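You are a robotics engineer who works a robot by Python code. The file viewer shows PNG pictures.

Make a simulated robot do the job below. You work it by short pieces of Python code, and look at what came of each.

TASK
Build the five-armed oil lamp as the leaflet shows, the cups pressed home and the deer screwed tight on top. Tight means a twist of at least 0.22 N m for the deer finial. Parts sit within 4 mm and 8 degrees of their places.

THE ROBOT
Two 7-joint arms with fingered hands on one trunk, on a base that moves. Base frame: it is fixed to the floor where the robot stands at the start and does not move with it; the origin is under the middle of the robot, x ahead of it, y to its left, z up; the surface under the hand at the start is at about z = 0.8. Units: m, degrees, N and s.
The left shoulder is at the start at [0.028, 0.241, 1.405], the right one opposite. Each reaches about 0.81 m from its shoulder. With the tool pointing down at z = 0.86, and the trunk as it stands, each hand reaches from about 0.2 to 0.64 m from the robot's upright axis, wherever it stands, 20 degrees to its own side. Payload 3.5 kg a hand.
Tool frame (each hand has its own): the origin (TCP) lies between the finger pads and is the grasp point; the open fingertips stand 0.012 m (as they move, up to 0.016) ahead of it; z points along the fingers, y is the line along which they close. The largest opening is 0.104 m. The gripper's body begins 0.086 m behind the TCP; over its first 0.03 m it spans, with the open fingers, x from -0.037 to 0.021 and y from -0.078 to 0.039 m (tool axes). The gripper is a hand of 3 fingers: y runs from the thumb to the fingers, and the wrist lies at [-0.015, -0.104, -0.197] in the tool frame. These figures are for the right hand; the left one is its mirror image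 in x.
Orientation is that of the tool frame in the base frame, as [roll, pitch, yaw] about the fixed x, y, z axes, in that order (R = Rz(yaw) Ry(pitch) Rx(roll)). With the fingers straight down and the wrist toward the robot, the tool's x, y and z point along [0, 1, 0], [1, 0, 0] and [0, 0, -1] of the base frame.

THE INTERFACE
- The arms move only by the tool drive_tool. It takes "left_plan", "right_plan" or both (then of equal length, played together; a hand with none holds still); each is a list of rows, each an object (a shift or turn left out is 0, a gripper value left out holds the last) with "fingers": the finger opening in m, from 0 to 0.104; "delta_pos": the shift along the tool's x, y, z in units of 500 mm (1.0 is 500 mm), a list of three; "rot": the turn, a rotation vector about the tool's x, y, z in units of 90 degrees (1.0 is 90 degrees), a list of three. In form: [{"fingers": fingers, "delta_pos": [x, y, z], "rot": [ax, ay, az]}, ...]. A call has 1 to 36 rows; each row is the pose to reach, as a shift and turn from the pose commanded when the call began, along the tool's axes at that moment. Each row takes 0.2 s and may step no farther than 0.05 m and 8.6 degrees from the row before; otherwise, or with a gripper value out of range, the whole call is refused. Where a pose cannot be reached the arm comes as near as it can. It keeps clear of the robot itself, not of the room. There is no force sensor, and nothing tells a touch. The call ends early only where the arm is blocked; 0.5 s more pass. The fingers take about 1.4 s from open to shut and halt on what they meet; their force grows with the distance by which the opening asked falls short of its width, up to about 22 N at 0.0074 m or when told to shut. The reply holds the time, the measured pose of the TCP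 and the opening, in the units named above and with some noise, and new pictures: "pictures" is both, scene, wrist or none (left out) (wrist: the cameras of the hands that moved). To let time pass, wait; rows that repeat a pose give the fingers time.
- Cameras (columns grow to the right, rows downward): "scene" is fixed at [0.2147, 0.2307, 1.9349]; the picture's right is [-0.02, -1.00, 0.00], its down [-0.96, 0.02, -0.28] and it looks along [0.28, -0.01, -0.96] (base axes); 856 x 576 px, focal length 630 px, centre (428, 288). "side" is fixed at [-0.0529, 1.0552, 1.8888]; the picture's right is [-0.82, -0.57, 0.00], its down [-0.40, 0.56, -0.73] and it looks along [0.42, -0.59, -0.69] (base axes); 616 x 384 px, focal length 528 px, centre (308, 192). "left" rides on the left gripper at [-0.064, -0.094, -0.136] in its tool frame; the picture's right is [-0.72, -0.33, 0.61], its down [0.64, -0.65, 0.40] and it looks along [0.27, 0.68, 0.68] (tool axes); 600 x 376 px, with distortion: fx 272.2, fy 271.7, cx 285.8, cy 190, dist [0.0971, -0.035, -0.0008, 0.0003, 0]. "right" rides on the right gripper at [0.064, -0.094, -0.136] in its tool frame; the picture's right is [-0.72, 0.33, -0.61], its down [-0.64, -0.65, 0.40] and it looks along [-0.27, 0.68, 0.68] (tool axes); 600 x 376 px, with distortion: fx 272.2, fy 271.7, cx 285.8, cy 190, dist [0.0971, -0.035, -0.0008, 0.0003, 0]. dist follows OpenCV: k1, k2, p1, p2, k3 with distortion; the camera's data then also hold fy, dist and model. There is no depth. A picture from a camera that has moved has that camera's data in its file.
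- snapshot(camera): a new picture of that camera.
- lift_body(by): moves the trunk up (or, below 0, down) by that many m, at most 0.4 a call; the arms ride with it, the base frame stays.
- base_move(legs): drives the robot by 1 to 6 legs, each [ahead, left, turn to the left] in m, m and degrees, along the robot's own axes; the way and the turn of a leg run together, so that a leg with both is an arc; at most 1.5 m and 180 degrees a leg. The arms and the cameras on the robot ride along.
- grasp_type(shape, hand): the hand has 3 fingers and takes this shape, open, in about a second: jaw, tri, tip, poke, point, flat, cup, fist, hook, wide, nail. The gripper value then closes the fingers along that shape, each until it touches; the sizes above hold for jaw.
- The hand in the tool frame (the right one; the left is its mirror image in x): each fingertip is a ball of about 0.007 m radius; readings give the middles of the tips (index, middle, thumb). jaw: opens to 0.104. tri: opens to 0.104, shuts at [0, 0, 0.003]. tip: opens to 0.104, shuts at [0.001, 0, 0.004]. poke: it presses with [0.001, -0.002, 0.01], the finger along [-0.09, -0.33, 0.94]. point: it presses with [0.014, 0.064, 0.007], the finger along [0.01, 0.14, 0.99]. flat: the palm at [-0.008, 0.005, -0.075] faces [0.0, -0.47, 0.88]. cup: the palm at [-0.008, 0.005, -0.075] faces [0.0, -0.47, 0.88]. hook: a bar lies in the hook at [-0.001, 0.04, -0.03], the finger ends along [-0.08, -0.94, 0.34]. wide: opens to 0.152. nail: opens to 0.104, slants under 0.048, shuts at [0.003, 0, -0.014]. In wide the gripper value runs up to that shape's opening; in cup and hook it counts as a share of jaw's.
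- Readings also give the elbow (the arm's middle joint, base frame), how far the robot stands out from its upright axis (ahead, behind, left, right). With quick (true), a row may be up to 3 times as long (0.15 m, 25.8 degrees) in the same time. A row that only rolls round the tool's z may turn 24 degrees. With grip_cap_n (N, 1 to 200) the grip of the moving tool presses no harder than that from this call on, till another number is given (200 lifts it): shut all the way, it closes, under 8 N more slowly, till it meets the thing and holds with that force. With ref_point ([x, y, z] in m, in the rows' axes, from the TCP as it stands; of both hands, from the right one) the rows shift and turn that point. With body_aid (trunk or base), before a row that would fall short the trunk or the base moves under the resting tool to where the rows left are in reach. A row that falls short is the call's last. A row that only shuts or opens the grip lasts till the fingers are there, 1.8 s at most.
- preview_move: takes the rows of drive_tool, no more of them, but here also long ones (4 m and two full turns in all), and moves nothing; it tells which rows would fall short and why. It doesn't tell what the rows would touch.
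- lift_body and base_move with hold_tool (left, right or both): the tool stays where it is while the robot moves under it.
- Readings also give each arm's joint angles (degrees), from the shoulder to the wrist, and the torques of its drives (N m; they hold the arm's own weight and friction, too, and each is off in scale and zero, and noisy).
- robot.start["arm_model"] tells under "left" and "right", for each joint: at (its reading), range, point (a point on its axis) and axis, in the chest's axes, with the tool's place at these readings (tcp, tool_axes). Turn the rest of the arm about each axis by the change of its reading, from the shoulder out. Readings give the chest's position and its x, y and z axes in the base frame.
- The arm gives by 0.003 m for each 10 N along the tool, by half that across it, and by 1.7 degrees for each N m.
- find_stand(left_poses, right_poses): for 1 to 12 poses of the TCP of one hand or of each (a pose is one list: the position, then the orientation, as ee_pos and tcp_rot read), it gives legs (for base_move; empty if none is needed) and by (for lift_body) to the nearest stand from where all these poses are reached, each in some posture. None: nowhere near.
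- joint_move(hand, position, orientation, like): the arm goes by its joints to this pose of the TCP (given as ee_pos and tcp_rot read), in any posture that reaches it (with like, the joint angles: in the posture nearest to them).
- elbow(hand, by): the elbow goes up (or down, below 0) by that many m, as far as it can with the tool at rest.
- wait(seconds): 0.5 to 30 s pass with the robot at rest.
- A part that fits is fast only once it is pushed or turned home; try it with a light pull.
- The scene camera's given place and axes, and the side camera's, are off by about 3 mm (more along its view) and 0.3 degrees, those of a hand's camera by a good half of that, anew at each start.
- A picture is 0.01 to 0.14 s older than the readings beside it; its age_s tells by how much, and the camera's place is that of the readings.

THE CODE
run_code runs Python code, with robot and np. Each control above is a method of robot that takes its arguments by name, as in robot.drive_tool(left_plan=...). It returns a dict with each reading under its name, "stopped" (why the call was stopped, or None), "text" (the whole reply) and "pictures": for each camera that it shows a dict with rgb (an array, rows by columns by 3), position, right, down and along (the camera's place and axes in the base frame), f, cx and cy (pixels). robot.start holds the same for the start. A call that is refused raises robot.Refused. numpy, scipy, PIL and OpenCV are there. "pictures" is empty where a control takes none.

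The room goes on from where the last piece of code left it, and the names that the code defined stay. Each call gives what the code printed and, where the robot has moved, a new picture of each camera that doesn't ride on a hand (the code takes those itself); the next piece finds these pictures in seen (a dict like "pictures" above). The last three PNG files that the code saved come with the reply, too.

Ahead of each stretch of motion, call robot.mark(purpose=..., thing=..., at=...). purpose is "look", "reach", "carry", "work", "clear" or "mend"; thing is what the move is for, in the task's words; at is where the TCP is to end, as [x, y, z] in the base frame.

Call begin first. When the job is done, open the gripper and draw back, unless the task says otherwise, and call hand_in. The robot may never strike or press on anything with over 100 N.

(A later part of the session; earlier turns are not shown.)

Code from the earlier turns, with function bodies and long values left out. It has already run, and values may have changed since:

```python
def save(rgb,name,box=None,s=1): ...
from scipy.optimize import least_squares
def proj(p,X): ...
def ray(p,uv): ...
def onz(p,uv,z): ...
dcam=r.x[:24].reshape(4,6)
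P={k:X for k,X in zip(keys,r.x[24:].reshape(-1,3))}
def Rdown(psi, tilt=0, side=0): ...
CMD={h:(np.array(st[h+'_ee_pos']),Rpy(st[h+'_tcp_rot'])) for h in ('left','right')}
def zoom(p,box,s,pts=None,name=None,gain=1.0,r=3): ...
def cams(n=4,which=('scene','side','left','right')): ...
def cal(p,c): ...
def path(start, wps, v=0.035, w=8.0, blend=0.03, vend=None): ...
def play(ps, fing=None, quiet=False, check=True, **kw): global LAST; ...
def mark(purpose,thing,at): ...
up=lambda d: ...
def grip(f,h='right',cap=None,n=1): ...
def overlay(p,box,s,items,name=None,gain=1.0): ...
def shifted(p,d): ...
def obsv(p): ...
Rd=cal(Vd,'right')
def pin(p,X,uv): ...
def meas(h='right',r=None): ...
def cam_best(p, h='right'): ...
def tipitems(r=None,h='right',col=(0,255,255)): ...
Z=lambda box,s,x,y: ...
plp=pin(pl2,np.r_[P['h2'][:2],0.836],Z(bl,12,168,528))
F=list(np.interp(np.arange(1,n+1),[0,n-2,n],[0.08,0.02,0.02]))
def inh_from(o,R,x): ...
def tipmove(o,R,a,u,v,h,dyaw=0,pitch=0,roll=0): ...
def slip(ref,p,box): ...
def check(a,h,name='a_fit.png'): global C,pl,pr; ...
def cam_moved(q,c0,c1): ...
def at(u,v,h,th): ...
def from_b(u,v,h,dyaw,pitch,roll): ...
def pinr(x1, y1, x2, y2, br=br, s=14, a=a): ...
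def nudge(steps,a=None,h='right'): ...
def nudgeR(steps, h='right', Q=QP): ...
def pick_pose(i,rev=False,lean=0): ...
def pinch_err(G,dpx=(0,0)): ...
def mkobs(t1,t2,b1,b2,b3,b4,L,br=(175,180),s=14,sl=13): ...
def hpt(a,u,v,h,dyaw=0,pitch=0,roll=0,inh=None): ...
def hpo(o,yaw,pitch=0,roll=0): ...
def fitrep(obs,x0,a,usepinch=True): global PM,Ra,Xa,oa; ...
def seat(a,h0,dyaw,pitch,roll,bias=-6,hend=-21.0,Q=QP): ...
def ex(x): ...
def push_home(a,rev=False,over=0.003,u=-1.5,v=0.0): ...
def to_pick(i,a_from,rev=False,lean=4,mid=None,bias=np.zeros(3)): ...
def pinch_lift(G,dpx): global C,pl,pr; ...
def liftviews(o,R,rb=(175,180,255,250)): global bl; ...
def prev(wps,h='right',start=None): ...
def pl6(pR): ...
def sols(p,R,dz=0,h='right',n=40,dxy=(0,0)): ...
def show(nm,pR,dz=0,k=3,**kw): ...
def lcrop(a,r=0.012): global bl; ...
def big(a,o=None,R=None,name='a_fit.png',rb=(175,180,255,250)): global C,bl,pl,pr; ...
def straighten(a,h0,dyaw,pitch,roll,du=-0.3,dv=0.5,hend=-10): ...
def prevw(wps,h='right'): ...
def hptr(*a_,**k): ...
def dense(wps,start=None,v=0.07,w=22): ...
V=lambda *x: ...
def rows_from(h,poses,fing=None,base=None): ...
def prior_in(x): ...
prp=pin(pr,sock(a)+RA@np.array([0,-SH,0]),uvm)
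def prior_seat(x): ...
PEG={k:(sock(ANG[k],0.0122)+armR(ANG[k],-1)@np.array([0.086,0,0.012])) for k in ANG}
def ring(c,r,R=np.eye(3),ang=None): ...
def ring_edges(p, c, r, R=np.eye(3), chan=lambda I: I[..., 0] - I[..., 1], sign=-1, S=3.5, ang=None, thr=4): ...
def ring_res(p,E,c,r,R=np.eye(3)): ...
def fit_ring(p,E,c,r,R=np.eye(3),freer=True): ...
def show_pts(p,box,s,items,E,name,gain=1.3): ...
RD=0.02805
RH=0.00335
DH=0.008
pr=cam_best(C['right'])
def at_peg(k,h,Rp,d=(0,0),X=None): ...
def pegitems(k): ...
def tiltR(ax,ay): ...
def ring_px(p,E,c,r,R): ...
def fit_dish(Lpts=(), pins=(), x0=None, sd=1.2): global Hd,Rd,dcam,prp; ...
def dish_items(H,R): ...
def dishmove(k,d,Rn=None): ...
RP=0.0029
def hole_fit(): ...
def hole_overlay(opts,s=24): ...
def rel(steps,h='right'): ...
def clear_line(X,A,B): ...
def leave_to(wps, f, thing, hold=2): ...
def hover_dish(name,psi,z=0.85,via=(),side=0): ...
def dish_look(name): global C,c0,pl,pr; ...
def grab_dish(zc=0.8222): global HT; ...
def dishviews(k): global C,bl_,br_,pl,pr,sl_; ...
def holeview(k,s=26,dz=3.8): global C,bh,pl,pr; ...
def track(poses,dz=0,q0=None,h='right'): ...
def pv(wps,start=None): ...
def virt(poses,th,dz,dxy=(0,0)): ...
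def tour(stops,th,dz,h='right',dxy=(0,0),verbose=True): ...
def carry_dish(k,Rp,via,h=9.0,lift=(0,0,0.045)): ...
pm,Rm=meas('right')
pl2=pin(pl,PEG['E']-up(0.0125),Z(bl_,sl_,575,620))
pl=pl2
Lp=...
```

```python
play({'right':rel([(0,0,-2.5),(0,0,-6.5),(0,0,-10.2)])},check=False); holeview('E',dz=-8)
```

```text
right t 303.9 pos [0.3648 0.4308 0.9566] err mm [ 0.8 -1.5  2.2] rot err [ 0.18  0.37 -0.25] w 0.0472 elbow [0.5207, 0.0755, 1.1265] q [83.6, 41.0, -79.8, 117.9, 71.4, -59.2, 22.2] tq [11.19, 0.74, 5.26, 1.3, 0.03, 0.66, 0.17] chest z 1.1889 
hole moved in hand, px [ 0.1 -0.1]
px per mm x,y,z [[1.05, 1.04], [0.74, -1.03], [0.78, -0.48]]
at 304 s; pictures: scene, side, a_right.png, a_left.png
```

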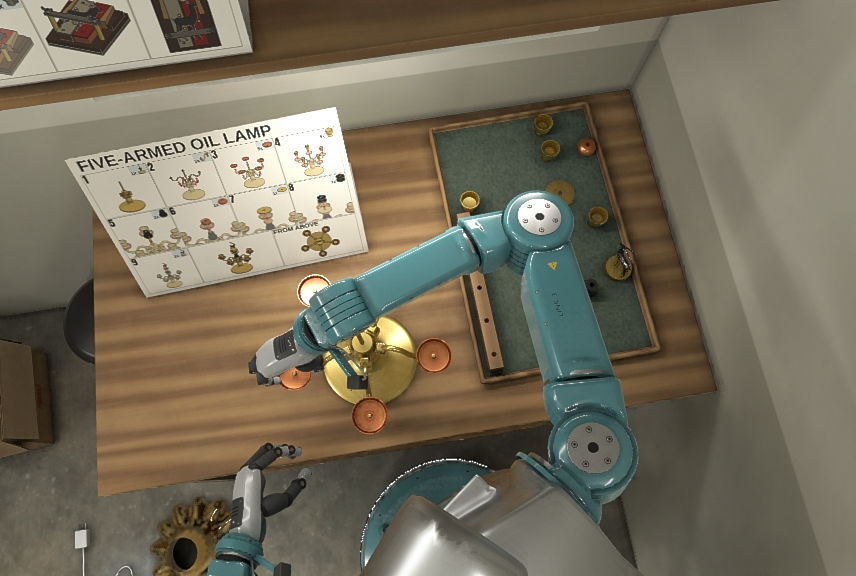

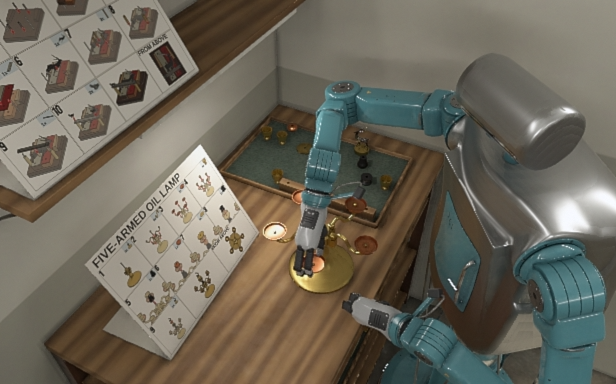

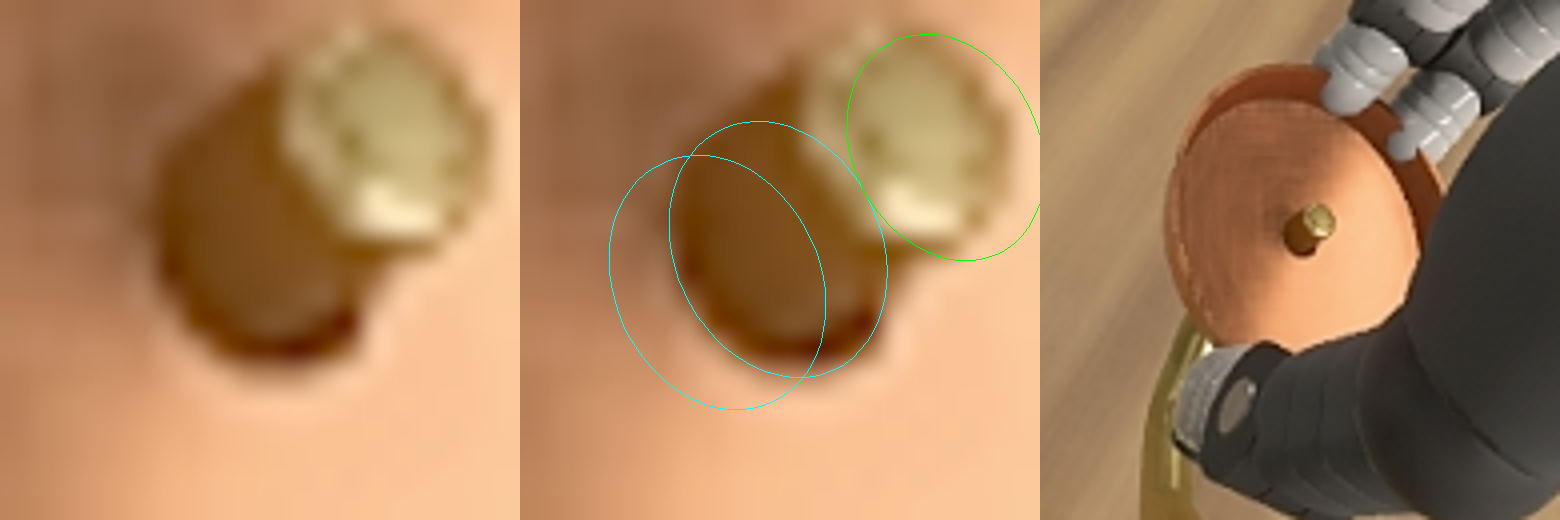

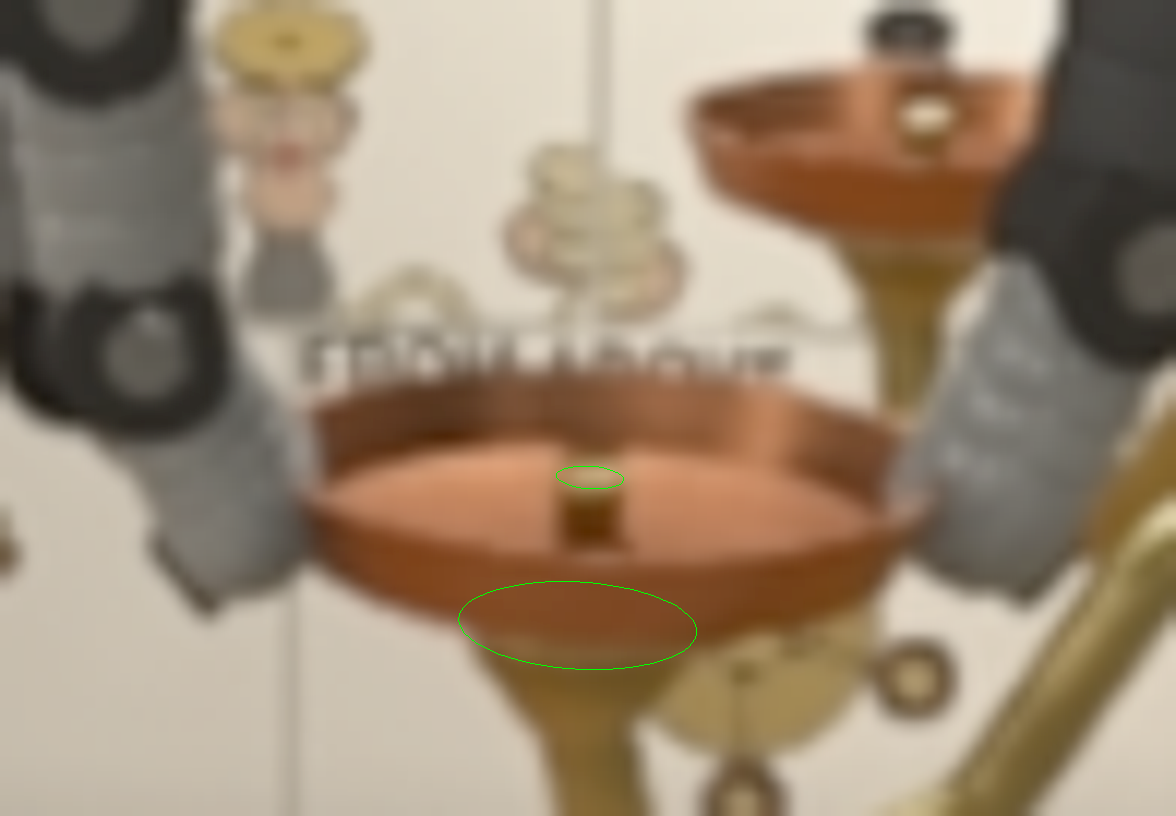

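```python
leave_to(None,0.068,'dish')
p0,R0=CMD['right']; Rg=Rdown(100); t=np.r_[(P['c1']+Rg@np.array([0.002,0,0]))[:2],0.872]
wps=[(p0+up(0.05),R0),(np.array([0.50,0.41,1.02]),Rdown(85)),(np.array([0.65,0.2,0.99]),Rg),(t+up(0.05),Rg),(t,Rg)]
ps=path(CMD['right'],wps,v=0.035,w=8,blend=0.02); mark('reach','cup',np.r_[t[:2],0.838]); n=len(ps)
r=play({'right':ps},{'right':list(np.interp(np.arange(n),[0,4,8],[0.068,0.068,0.054]))}); print(n,r['right_fingertips'])
C=cams(8); pr=cam_best(C['right']); pl=obsv(C['left'])
c=proj(pr,P['c1']-up(0.015))[0].astype(int); box=(c[0]-70,c[1]-60,c[0]+70,c[1]+60); print(box)
overlay(pr,box,8,[((0,255,255),[ring(P['c1'],0.0178),ring(np.r_[P['c1'][:2],0.809],0.01)],2)]+tipitems(),'a_right.png',gain=1.3)
save(pl['rgb'],'a_left.png',box=(270,0,600,220),s=5)
```

```text
right t 309.5 pos [0.7002 0.1312 0.8713] err mm [-0.2 -4.9 -0.7] rot err [ 0.35  0.25 -0.28] w 0.0539 elbow [0.492, -0.0908, 1.1357] q [68.2, 72.3, -72.3, 63.1, 125.1, -65.4, -80.0] tq [9.09, 6.85, 4.8, 0.93, 0.48, 0.15, 0.23] chest z 1.189 
19 [[0.0059, 0.0341, 0.0037], [-0.0105, 0.0342, 0.0044], [0.0002, -0.0354, 0.0028]]
(np.int64(177), np.int64(195), np.int64(317), np.int64(315))
at 310 s; pictures: scene, side, a_right.png, a_left.png
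```

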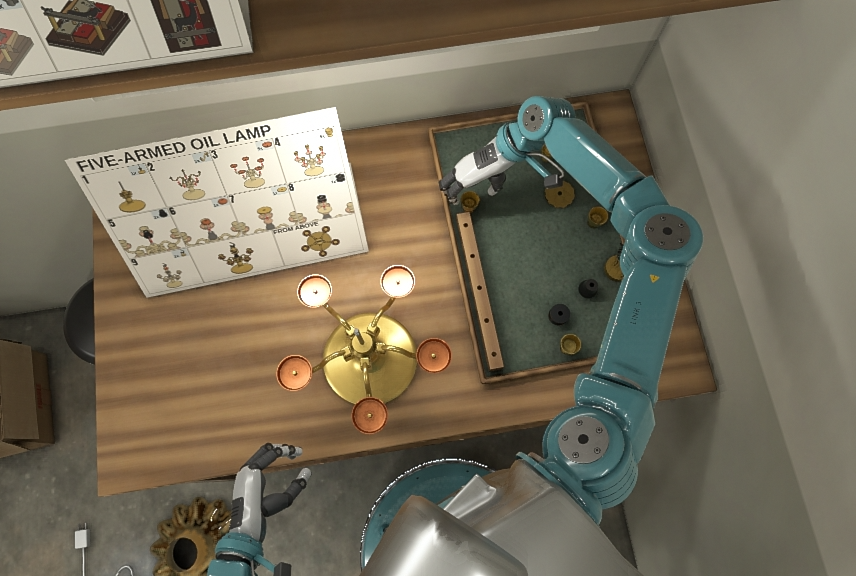

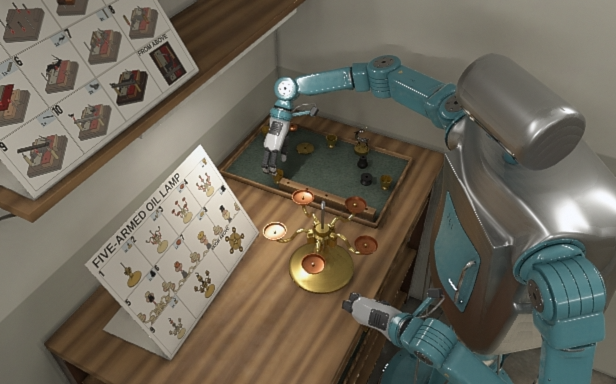

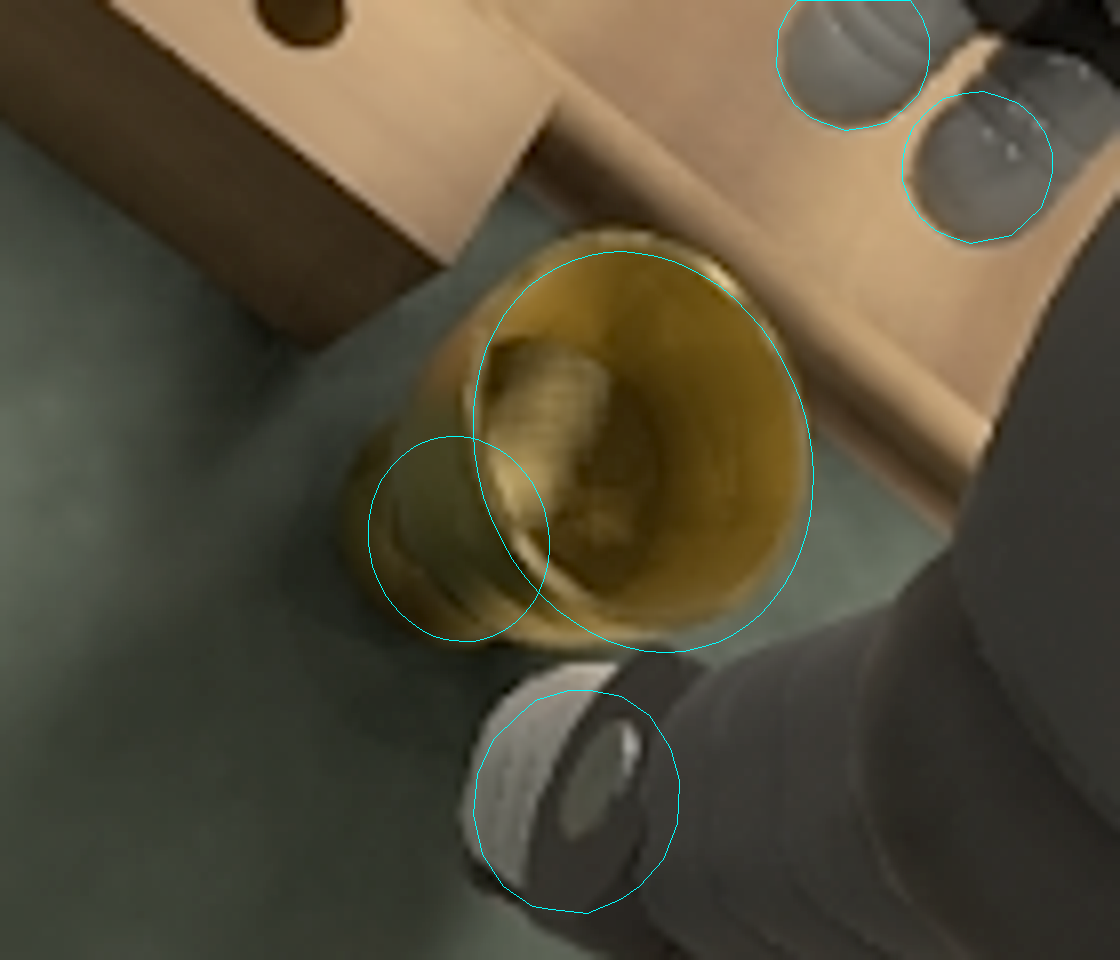

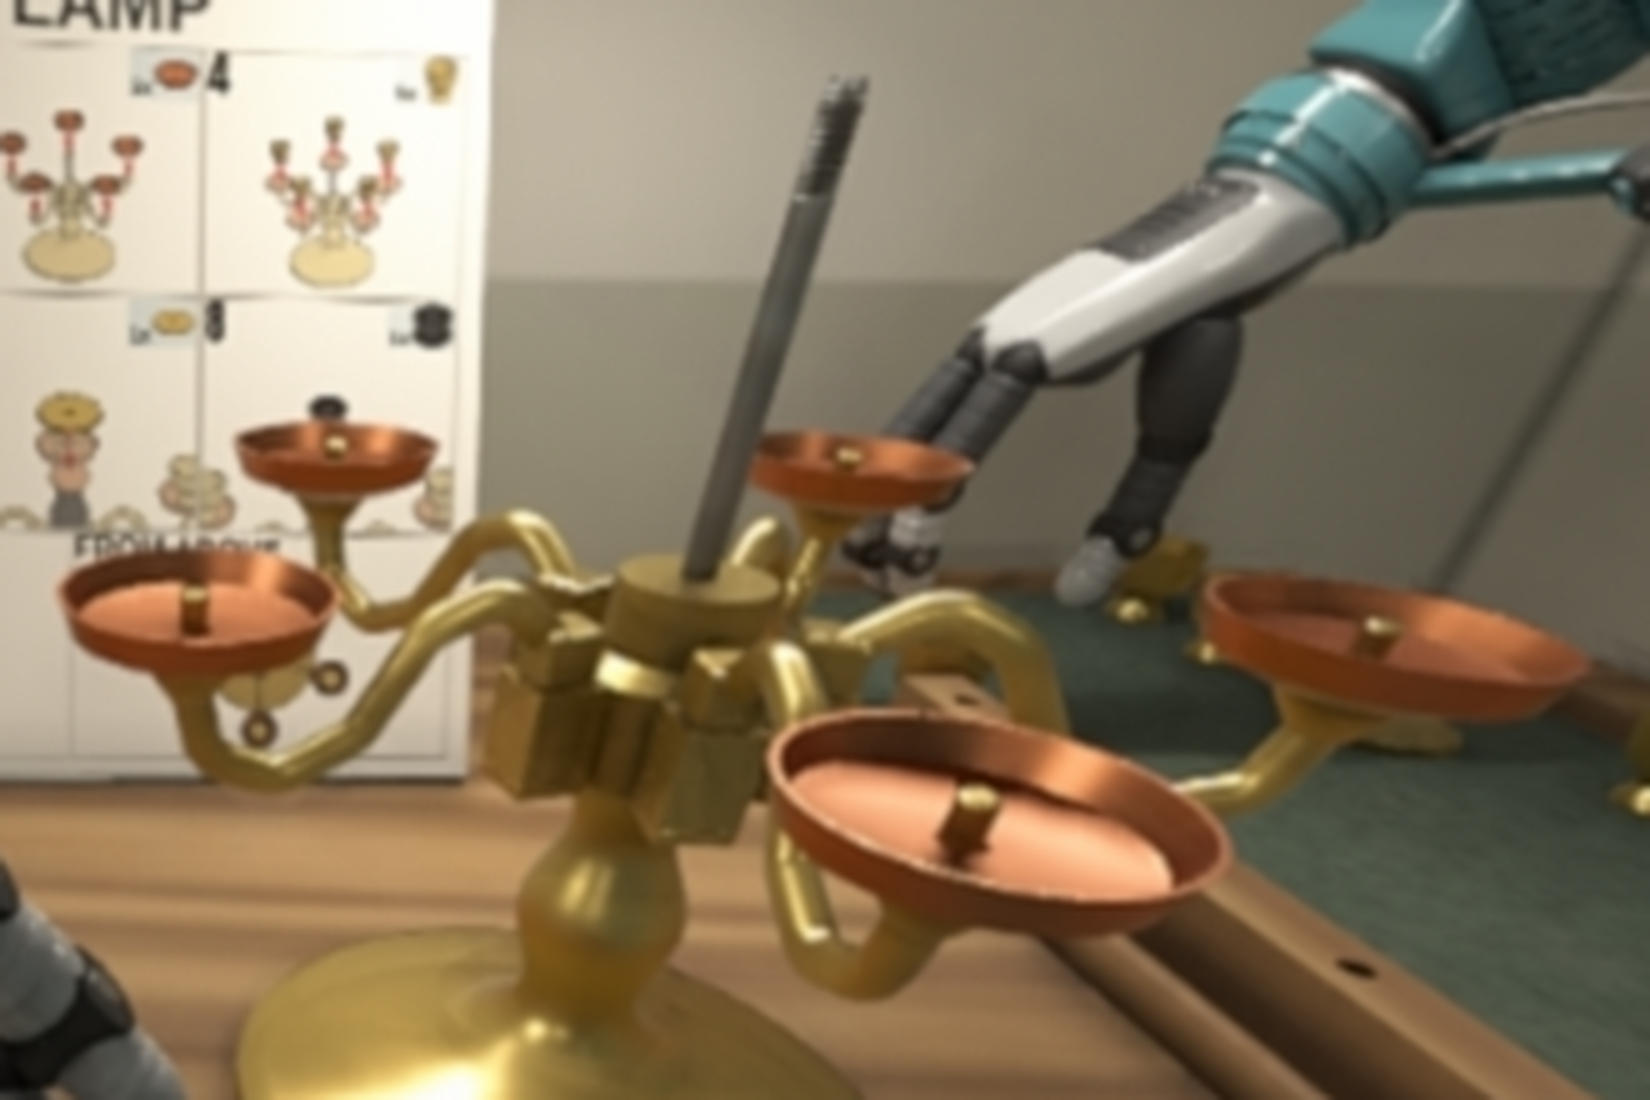

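```python
rimp=np.array([Z(box,8,*u) for u in [(560,240),(620,227),(690,243),(750,290),(790,360),(806,440),(797,520),(760,585),(700,622),(464,400),(478,320),(510,275)]])
cc,rc,e=fit_ring(pr,rimp,P['c1'],0.0178); print(cc,rc,e)
fp=np.array([Z(box,8,*u) for u in [(385,428),(352,470),(341,520),(352,572),(385,620),(430,647)]])
for zf in (0.809,0.811,0.813):
    print(zf,np.linalg.norm((np.array([onz(pr,u,zf) for u in fp])-cc)[:,:2],axis=1).round(4))
bp=np.array([Z(box,8,*u) for u in [(398,440),(392,490),(405,545),(440,590),(490,628)]])
for zf in (0.82,0.823,0.826,0.829):
    print(zf,np.linalg.norm((np.array([onz(pr,u,zf) for u in bp])-cc)[:,:2],axis=1).round(4))
pm,Rm=meas('right'); print('cup in tool',Rm.T@(cc-pm))
ps_=cal(C['scene'],'scene'); pd_=cal(C['side'],'side')
im=[]
for k in ['c2','c3','c4','c5']:
    c=proj(pd_,P[k]-up(0.015))[0].astype(int); im.append(zoom(pd_,(c[0]-14,c[1]-14,c[0]+14,c[1]+14),14,gain=1.4))
save(np.hstack(im),'a_side.png')
c=proj(pl,P['c5'])[0]; print(c); save(C['right']['rgb'],'b_right.png',s=2)
```

```text
[0.7005 0.1378 0.8436] 0.018004991695988414 0.1367475793298007
0.809 [0.0112 0.0118 0.0124 0.0127 0.0129 0.0132]
0.811 [0.0115 0.0126 0.0134 0.0137 0.0139 0.0138]
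0.813 [0.0119 0.0134 0.0144 0.0148 0.0149 0.0146]
0.82 [0.0125 0.0127 0.0129 0.0127 0.0136]
0.823 [0.0138 0.0143 0.0146 0.0143 0.0146]
0.826 [0.0152 0.0159 0.0163 0.0159 0.0158]
0.829 [0.0167 0.0176 0.018  0.0175 0.0171]
cup in tool [-0.0015  0.0063  0.0277]
[701.9397 223.9777]
at 310 s; pictures: a_side.png, b_right.png
```

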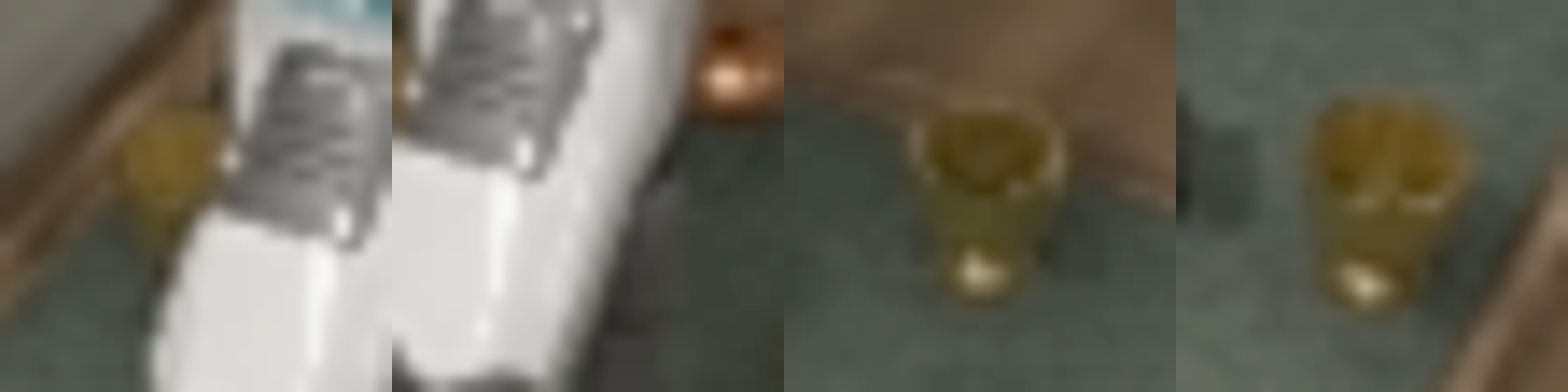

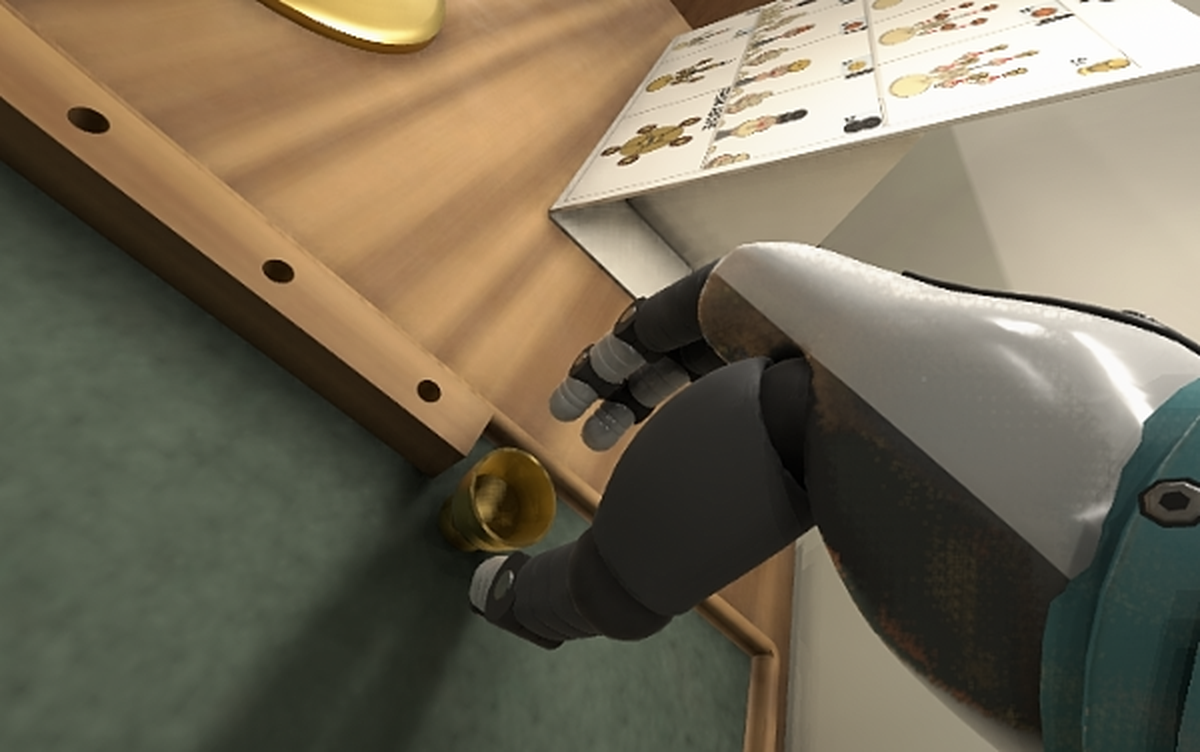

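```python
RC,HC,RFT=0.018,0.0346,0.012
def cup_items(F,R,col=(0,255,255)):
    n=R[:,2]; return [(col,[ring(F+n*HC,RC,R),ring(F+n*0.017,0.016,R),ring(F,RFT,R)],3)]
def grab_cup(cc,cap=12,dz=-0.004):
    global CT
    p0,R0=CMD['right']; pm,Rm=meas('right'); tg=cc+R0@np.array([0.0018,0,0])+up(dz); d=tg-pm-up(0.0008); p1=p0+d
    mark('reach','cup',tg)
    ps=[(np.r_[(p0+0.85*d)[:2],p1[2]+0.019],R0),(p1+up(0.007),R0),(p1,R0)]
    play({'right':ps},{'right':[0.054,0.051,0.046]},check=False); print('target',tg)
    r=grip(0.022,cap=cap); t=np.array(r['right_fingertips']); assert t[0,1]-t[2,1]>0.038
    pm,Rm=meas('right'); CT=(np.array([-0.002,0,pm[2]-0.809]),Rm.T@np.eye(3)); print(CT[0])
grab_cup(cc)
C=cams(8,('right',)); pr=cam_best(C['right']); pm,Rm=meas('right'); F=pm+Rm@CT[0]
c=proj(pr,F+up(0.02))[0].astype(int); box=(c[0]-70,c[1]-60,c[0]+70,c[1]+60); print(box)
overlay(pr,box,8,cup_items(F,Rm@CT[1])+tipitems(),'a_right.png',gain=1.4)
```

```text
right t 310.6 pos [0.6977 0.1387 0.84  ] err mm [-1.3 -3.7  0.4] rot err [ 0.19  0.18 -0.24] w 0.0456 elbow [0.4913, -0.0822, 1.1209] q [64.6, 69.7, -72.1, 61.1, 125.8, -62.2, -82.3] tq [9.09, 7.91, 4.51, 1.11, 0.53, 0.01, 0.21] chest z 1.189 
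target [0.6988 0.1375 0.8396]
right t 312.2 pos [0.6977 0.1387 0.8402] err mm [-1.3 -3.7  0.7] rot err [ 0.24  0.2  -0.23] w 0.0268 elbow [0.4913, -0.0822, 1.1209] q [64.6, 69.8, -72.1, 61.1, 125.8, -62.3, -82.3] tq [9.01, 7.34, 4.58, 0.72, 0.53, 0.06, 0.16] chest z 1.189 
tips [[0.0057, 0.0189, 0.0032], [-0.0117, 0.0224, 0.0038], [0.0003, -0.0191, 0.0022]]
Traceback (most recent call last):
  File "code230", line 12, in <module>
    grab_cup(cc)
    ~~~~~~~~^^^^
  File "code230", line 10, in grab_cup
    r=grip(0.022,cap=cap); t=np.array(r['right_fingertips']); assert t[0,1]-t[2,1]>0.038
                                                                     ^^^^^^^^^^^^^^^^^^^
AssertionError
at 312 s; pictures: scene, side
```

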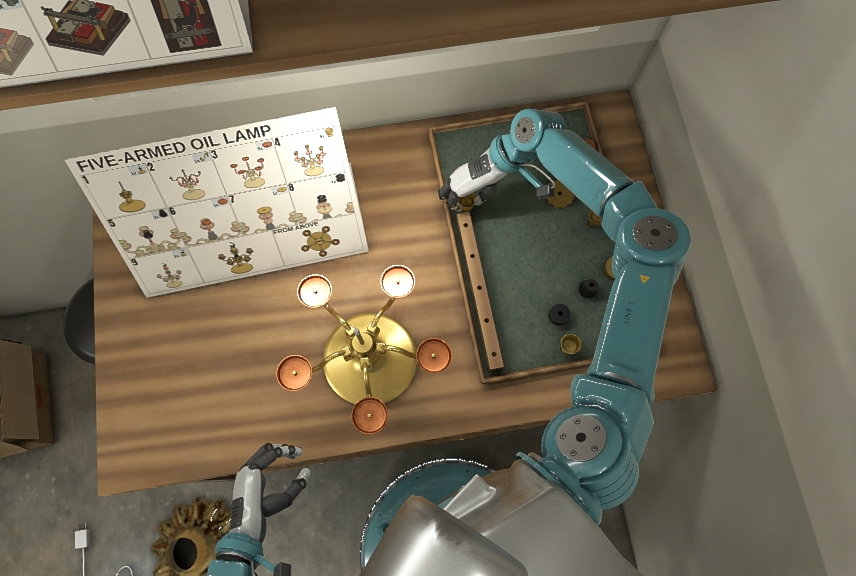

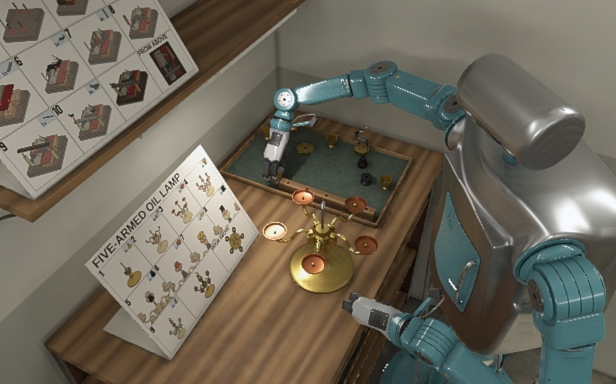

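```python
pm,Rm=meas('right'); CT=(np.array([-0.0035,0,pm[2]-0.809]),Rm.T@np.eye(3))
C=cams(8,('right',)); pr=cam_best(C['right']); F=pm+Rm@CT[0]
c=proj(pr,F+up(0.02))[0].astype(int); box=(c[0]-70,c[1]-60,c[0]+70,c[1]+60); print(box)
overlay(pr,box,8,cup_items(F,Rm@CT[1])+tipitems(),'a_right.png',gain=1.4)
```

```text
(np.int64(199), np.int64(189), np.int64(339), np.int64(309))
at 312 s; pictures: a_right.png
```

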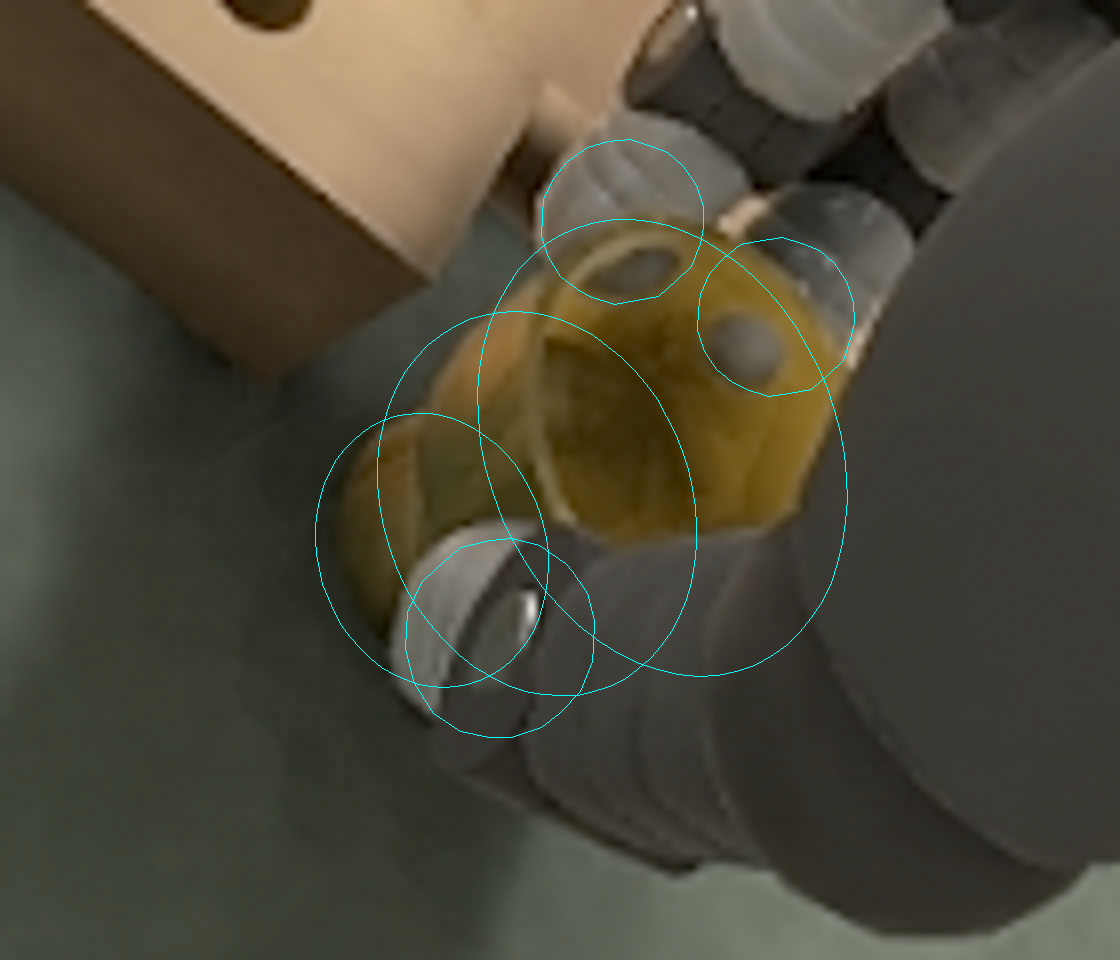

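```python
CT=(np.array([-0.006,0.001,pm[2]-0.809]),CT[1])
def cupviews(k):
    global C,pr,pl,br_,bl_,sl_
    C=cams(8); pr=cam_best(C['right']); pl=obsv(C['left']); pm,Rm=meas('right'); F=pm+Rm@CT[0]
    c=proj(pr,F+up(0.01))[0].astype(int); br_=(c[0]-65,c[1]-60,c[0]+75,c[1]+60)
    H=PEG[k]-up(0.0083); dit=[((0,255,0),[ring(PEG[k],RP),ring(H,RH),ring(H+up(DH),RD)],3)]
    overlay(pr,br_,8,cup_items(F,Rm@CT[1])+dit,'a_right.png',gain=1.3)
    c=proj(pl,PEG[k]+up(0.016))[0].astype(int); W=int(0.04*272/((PEG[k]-pl['position'])@pl['along'])*1.1); bl_=(c[0]-W,c[1]-int(W*.9),c[0]+W,c[1]+int(W*.9)); sl_=int(560/W)
    overlay(pl,bl_,sl_,dit,'a_left.png',gain=1.3); print(np.array(br_),np.array(bl_),sl_)
def carry_cup(k,Rp,via,h=9.0,lift=(0,0,0.05),d=(0,0)):
    p0,R0=CMD['right']
    wps=[(p0+np.array(lift),R0)]+list(via)+[at_peg(k,h+26,Rp,d,X=CT[0]),at_peg(k,h,Rp,d,X=CT[0])]
    ps=path(CMD['right'],wps,v=0.035,w=8,blend=0.018)
    if ps[-2][0][2]-ps[-1][0][2]>0.008: ps=ps[:-1]+[at_peg(k,h+3,Rp,d,X=CT[0]),ps[-1]]
    if ps[0][0][2]-p0[2]>0.008: ps=[(p0+up(0.005),R0)]+ps
    mark('carry','cup',ps[-1][0]); r=play({'right':ps}); print(len(ps),r['right_fingertips'])
    cupviews(k)
carry_cup('E',Rdown(100),[(np.array([0.63,0.21,1.02]),Rdown(100)),(np.array([0.50,0.42,1.035]),Rdown(90))],h=8,d=(-1.5,1.0))
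```

```text
right t 316.9 pos [0.3604 0.4325 0.9943] err mm [0.7 1.2 0.2] rot err [-0.    0.35 -0.12] w 0.0241 elbow [0.5225, 0.0865, 1.1533] q [90.0, 39.8, -79.4, 120.9, 72.1, -63.8, 26.0] tq [11.19, 0.61, 5.45, 0.69, 0.06, 0.68, 0.16] chest z 1.1866 
21 [[0.0057, 0.0177, 0.0035], [-0.0109, 0.0214, 0.0033], [-0.0003, -0.0182, 0.0032]]
[199 194 339 314] [266  63 354 141] 12
at 317 s; pictures: scene, side, a_right.png, a_left.png
```

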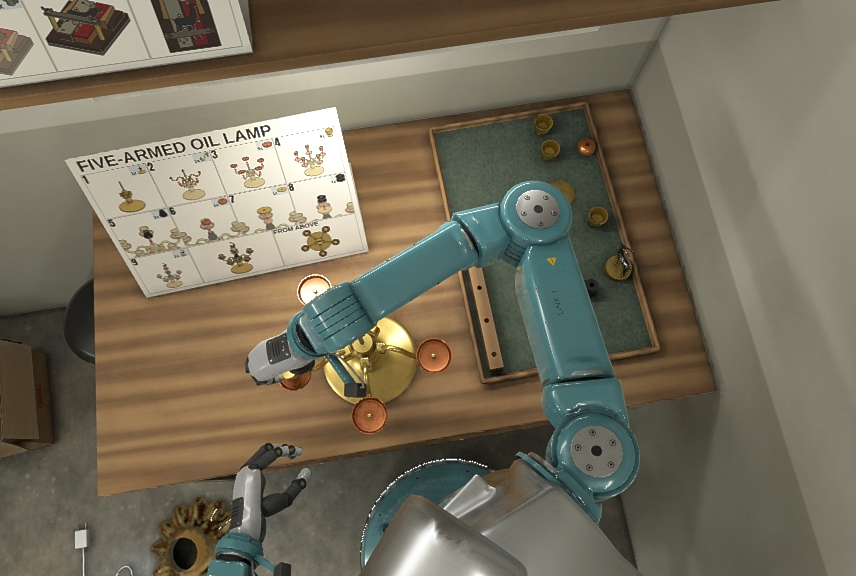

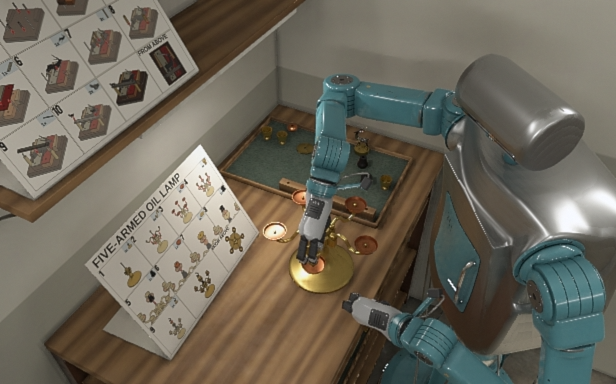

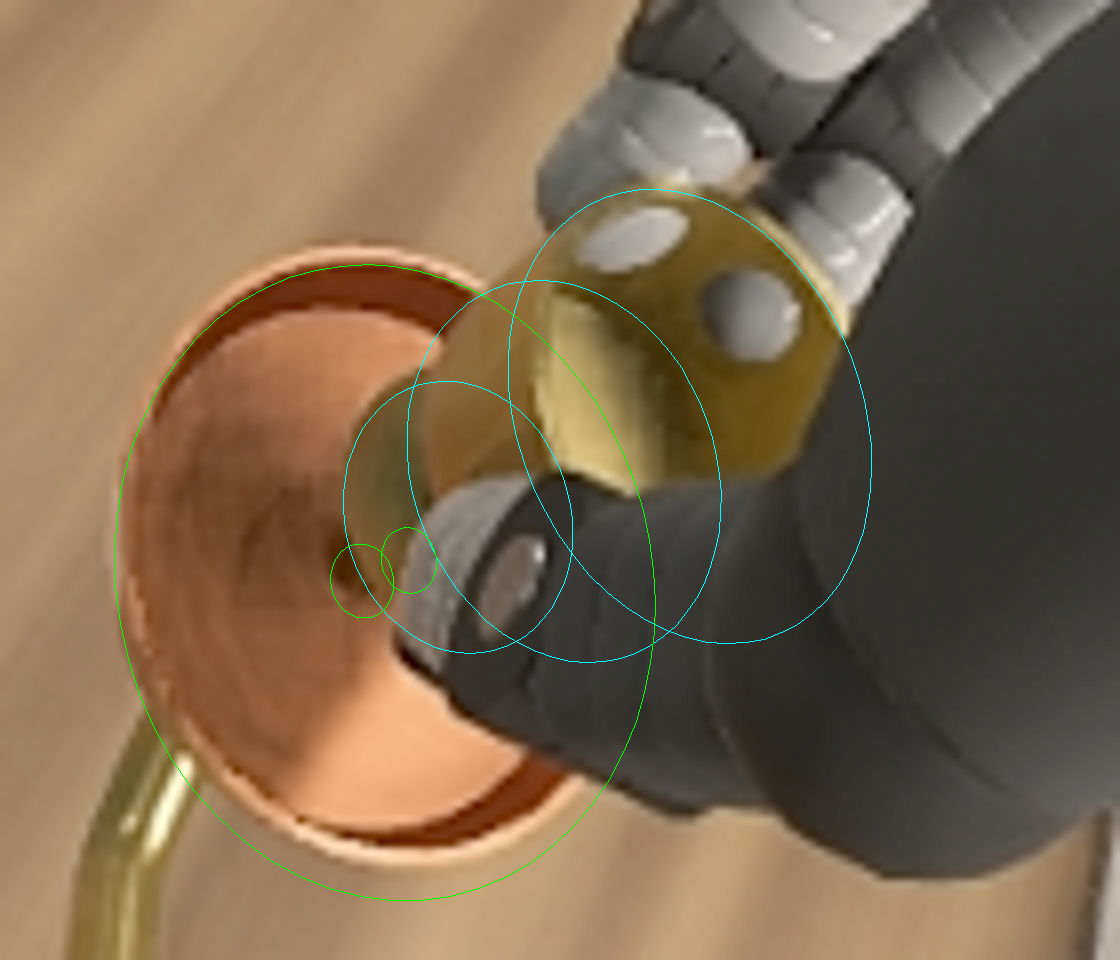

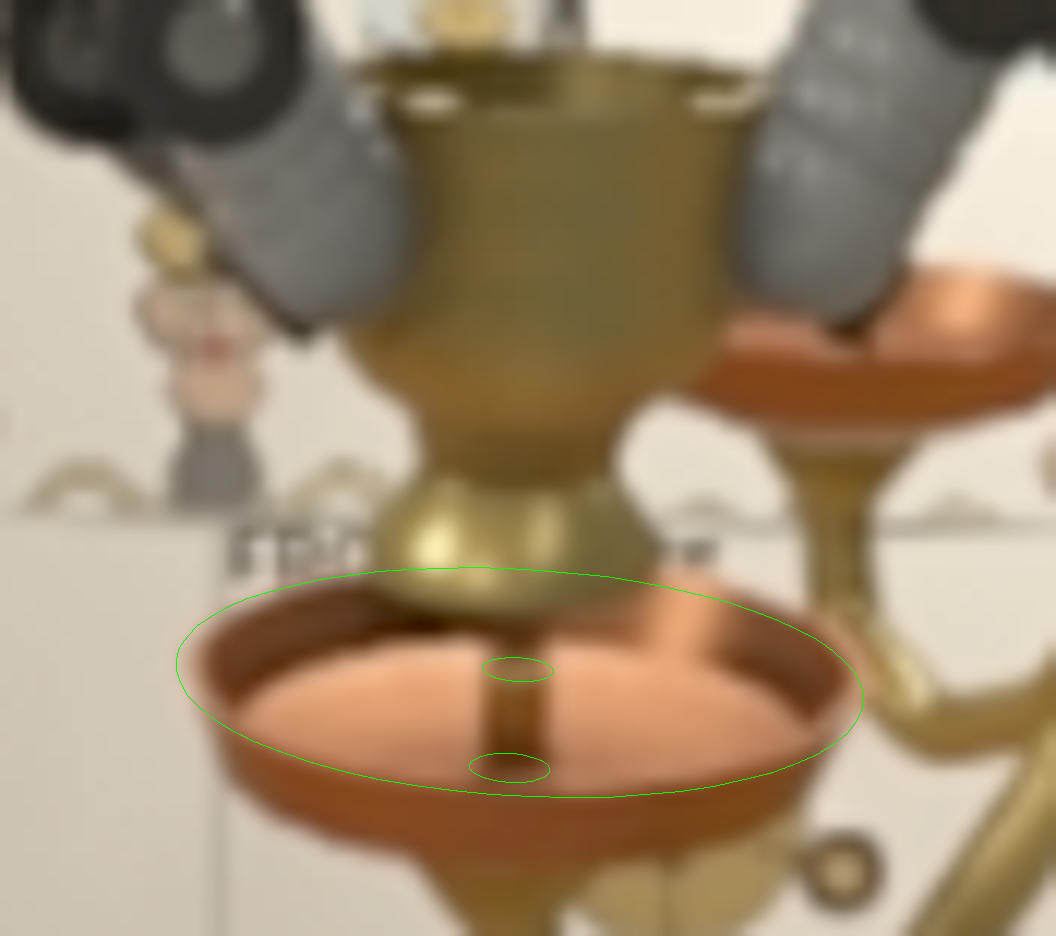

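```python
CUP=np.array([(0,0),(11.8,0),(12.1,1.0),(11.6,2.8),(9.6,5.6),(8.4,7.5),(8.2,10),(9.2,13),(13,15.3),(15.6,18),(16.5,21),(16.6,27),(17.2,32),(18,34.6),(0,34.6)],float)/1000
def sdf2(prof,r,z):
    A=prof[:-1];B=prof[1:];D=B-A; Q=np.stack([r,z],-1)[...,None,:]
    t=np.clip(((Q-A)*D).sum(-1)/(D*D).sum(-1),0,1); dist=np.linalg.norm(Q-A-t[...,None]*D,axis=-1).min(-1)
    zz=z[...,None]; cr=((A[:,1]>zz)!=(B[:,1]>zz))&(r[...,None]<A[:,0]+(zz-A[:,1])*D[:,0]/np.where(D[:,1]==0,1,D[:,1]))
    return np.where(cr.sum(-1)%2==1,-dist,dist)
def sil_res(p,U,F,R,prof):
    # signed miss distance (mm) of pixel rays from a body of revolution
    Vv=np.array([ray(p,u) for u in U])@R; o=(p['position']-F)@R; mid=np.array([0,0,prof[:,1].mean()])
    t0=((mid-o)*Vv).sum(1); L=max(np.ptp(prof[:,1])*0.6,prof[:,0].max())*1.3; t=t0[:,None]+np.linspace(-L,L,81)
    for rep in range(2):
        X=o+t[...,None]*Vv[:,None,:]; d=sdf2(prof,np.hypot(X[...,0],X[...,1]),X[...,2]); i=d.argmin(1)
        t=t[np.arange(len(U)),i][:,None]+np.linspace(-L/40,L/40,21)
    return d.min(1)*1000
def sil_items(F,R,prof,col=(0,255,255)):
    rs=[ring(F+R[:,2]*h,max(r,1e-4),R) for r,h in prof[1:-1]]
    return [(col,[np.vstack([a_,b_]) for a_,b_ in zip(rs[:-1],rs[1:])],0),(col,[rs[-1]],1)]
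def dish_ref(k,p):
    # pin the right camera on the dish that lies on peg k
    H=PEG[k]-up(0.0003); ac=np.degrees(np.arctan2(*((p['position']-H)[[1,0]]))); out=None
    for S in (6,2):
        Ed=ring_edges(p,H,RD,chan=lambda I:(I[...,0]-I[...,1])/(I[...,0]+10)*200,sign=-1,S=S,ang=ac+np.arange(-105,110,5.))
        c,r,e=fit_ring(p,Ed,H,RD,freer=False); p=shifted(p,H-c)
    return p,Ed
def fit_cup(k,Lp,Rs,Rrim,Ed,pegL=None,pegR=None):
    global Fc,Rc_,prp,plp,dcam
    pm,Rm=meas('right'); F0=pm+Rm@CT[0]; R0_=Rm@CT[1]
    plp=pl if pegL is None else pin(pl,PEG[k]-up(0.004),pegL)
    def un(x): return F0+x[:3]/1000,tiltR(*x[3:5])@R0_,shifted(pr,x[5:8]/1000),PEG[k]+np.r_[x[8:10],-0.3]/1000,tiltR(*x[10:12])
    def f(x):
        F,R,q,H,Rd_=un(x)
        o=[x[5:8]/1.5,(x[:3]-x[5:8])/3.0,x[3:5]/6,x[8:10]/0.3,x[10:12]/1.5,ring_px(q,Ed,H,RD,Rd_)/0.8]
        if len(Lp): o.append(sil_res(plp,Lp,F,R,CUP)/0.4)
        if len(Rs): o.append(sil_res(q,Rs,F,R,CUP)/0.35)
        if len(Rrim): o.append(ring_px(q,np.array(Rrim),F+R[:,2]*HC,RC,R)/0.5)
        if pegR is not None: o.append((proj(q,PEG[k]-up(0.0083))[0]-pegR)/0.5)
        return np.concatenate(o)
    s=least_squares(f,np.zeros(12),loss='soft_l1',diff_step=None,x_scale=1,jac='3-point'); Fc,Rc_,prp,H,Rd_=un(s.x); dcam=s.x[5:8]/1000
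    print('foot - peg',((Fc-PEG[k])*1000).round(1),'tilt',np.degrees(Rc_[:2,2]).round(1),'cam off',s.x[5:8].round(1),'dish',s.x[8:12].round(1),'foot in tool',(Rm.T@(Fc-dcam-pm)*1000).round(1),'rms',np.sqrt(np.mean(s.fun**2)).round(2))
    it=sil_items(Fc,Rc_,CUP)+[((0,255,0),[ring(PEG[k],RP),ring(PEG[k]-up(0.0083),RP),ring(H,RD,Rd_)],3)]
    show_pts(prp,br_,8,it,list(Ed)+list(Rs)+list(Rrim),'a_right.png'); show_pts(plp,bl_,sl_,it,Lp,'a_left.png')
_,Ed=dish_ref('E',pr)
Lp=[Z(bl_,sl_,*u) for u in [(340,345),(372,380),(410,415),(420,455),(400,495),(372,535),(375,580),(735,340),(700,372),(640,410),(617,455),(632,500),(660,545),(560,52),(660,58),(430,56),(480,618),(560,620)]]
Rs=[Z(br_,8,*u) for u in [(410,372),(370,400),(345,445),(342,500),(355,550),(450,335),(490,285)]]
Rrim=[Z(br_,8,*u) for u in [(650,178),(700,182),(770,208),(820,262),(845,320),(531,330),(532,400),(548,455)]]
fit_cup('E',Lp,Rs,Rrim,Ed,pegL=Z(bl_,sl_,516,716))
```

```text
foot - peg [-2.   1.   8.6] tilt [2.4 1.8] cam off [ 0.2 -2.   0.4] dish [-0.1 -0.1  1.1 -2.4] foot in tool [-5.   2.  31.2] rms 0.89
at 317 s; pictures: a_right.png, a_left.png
```

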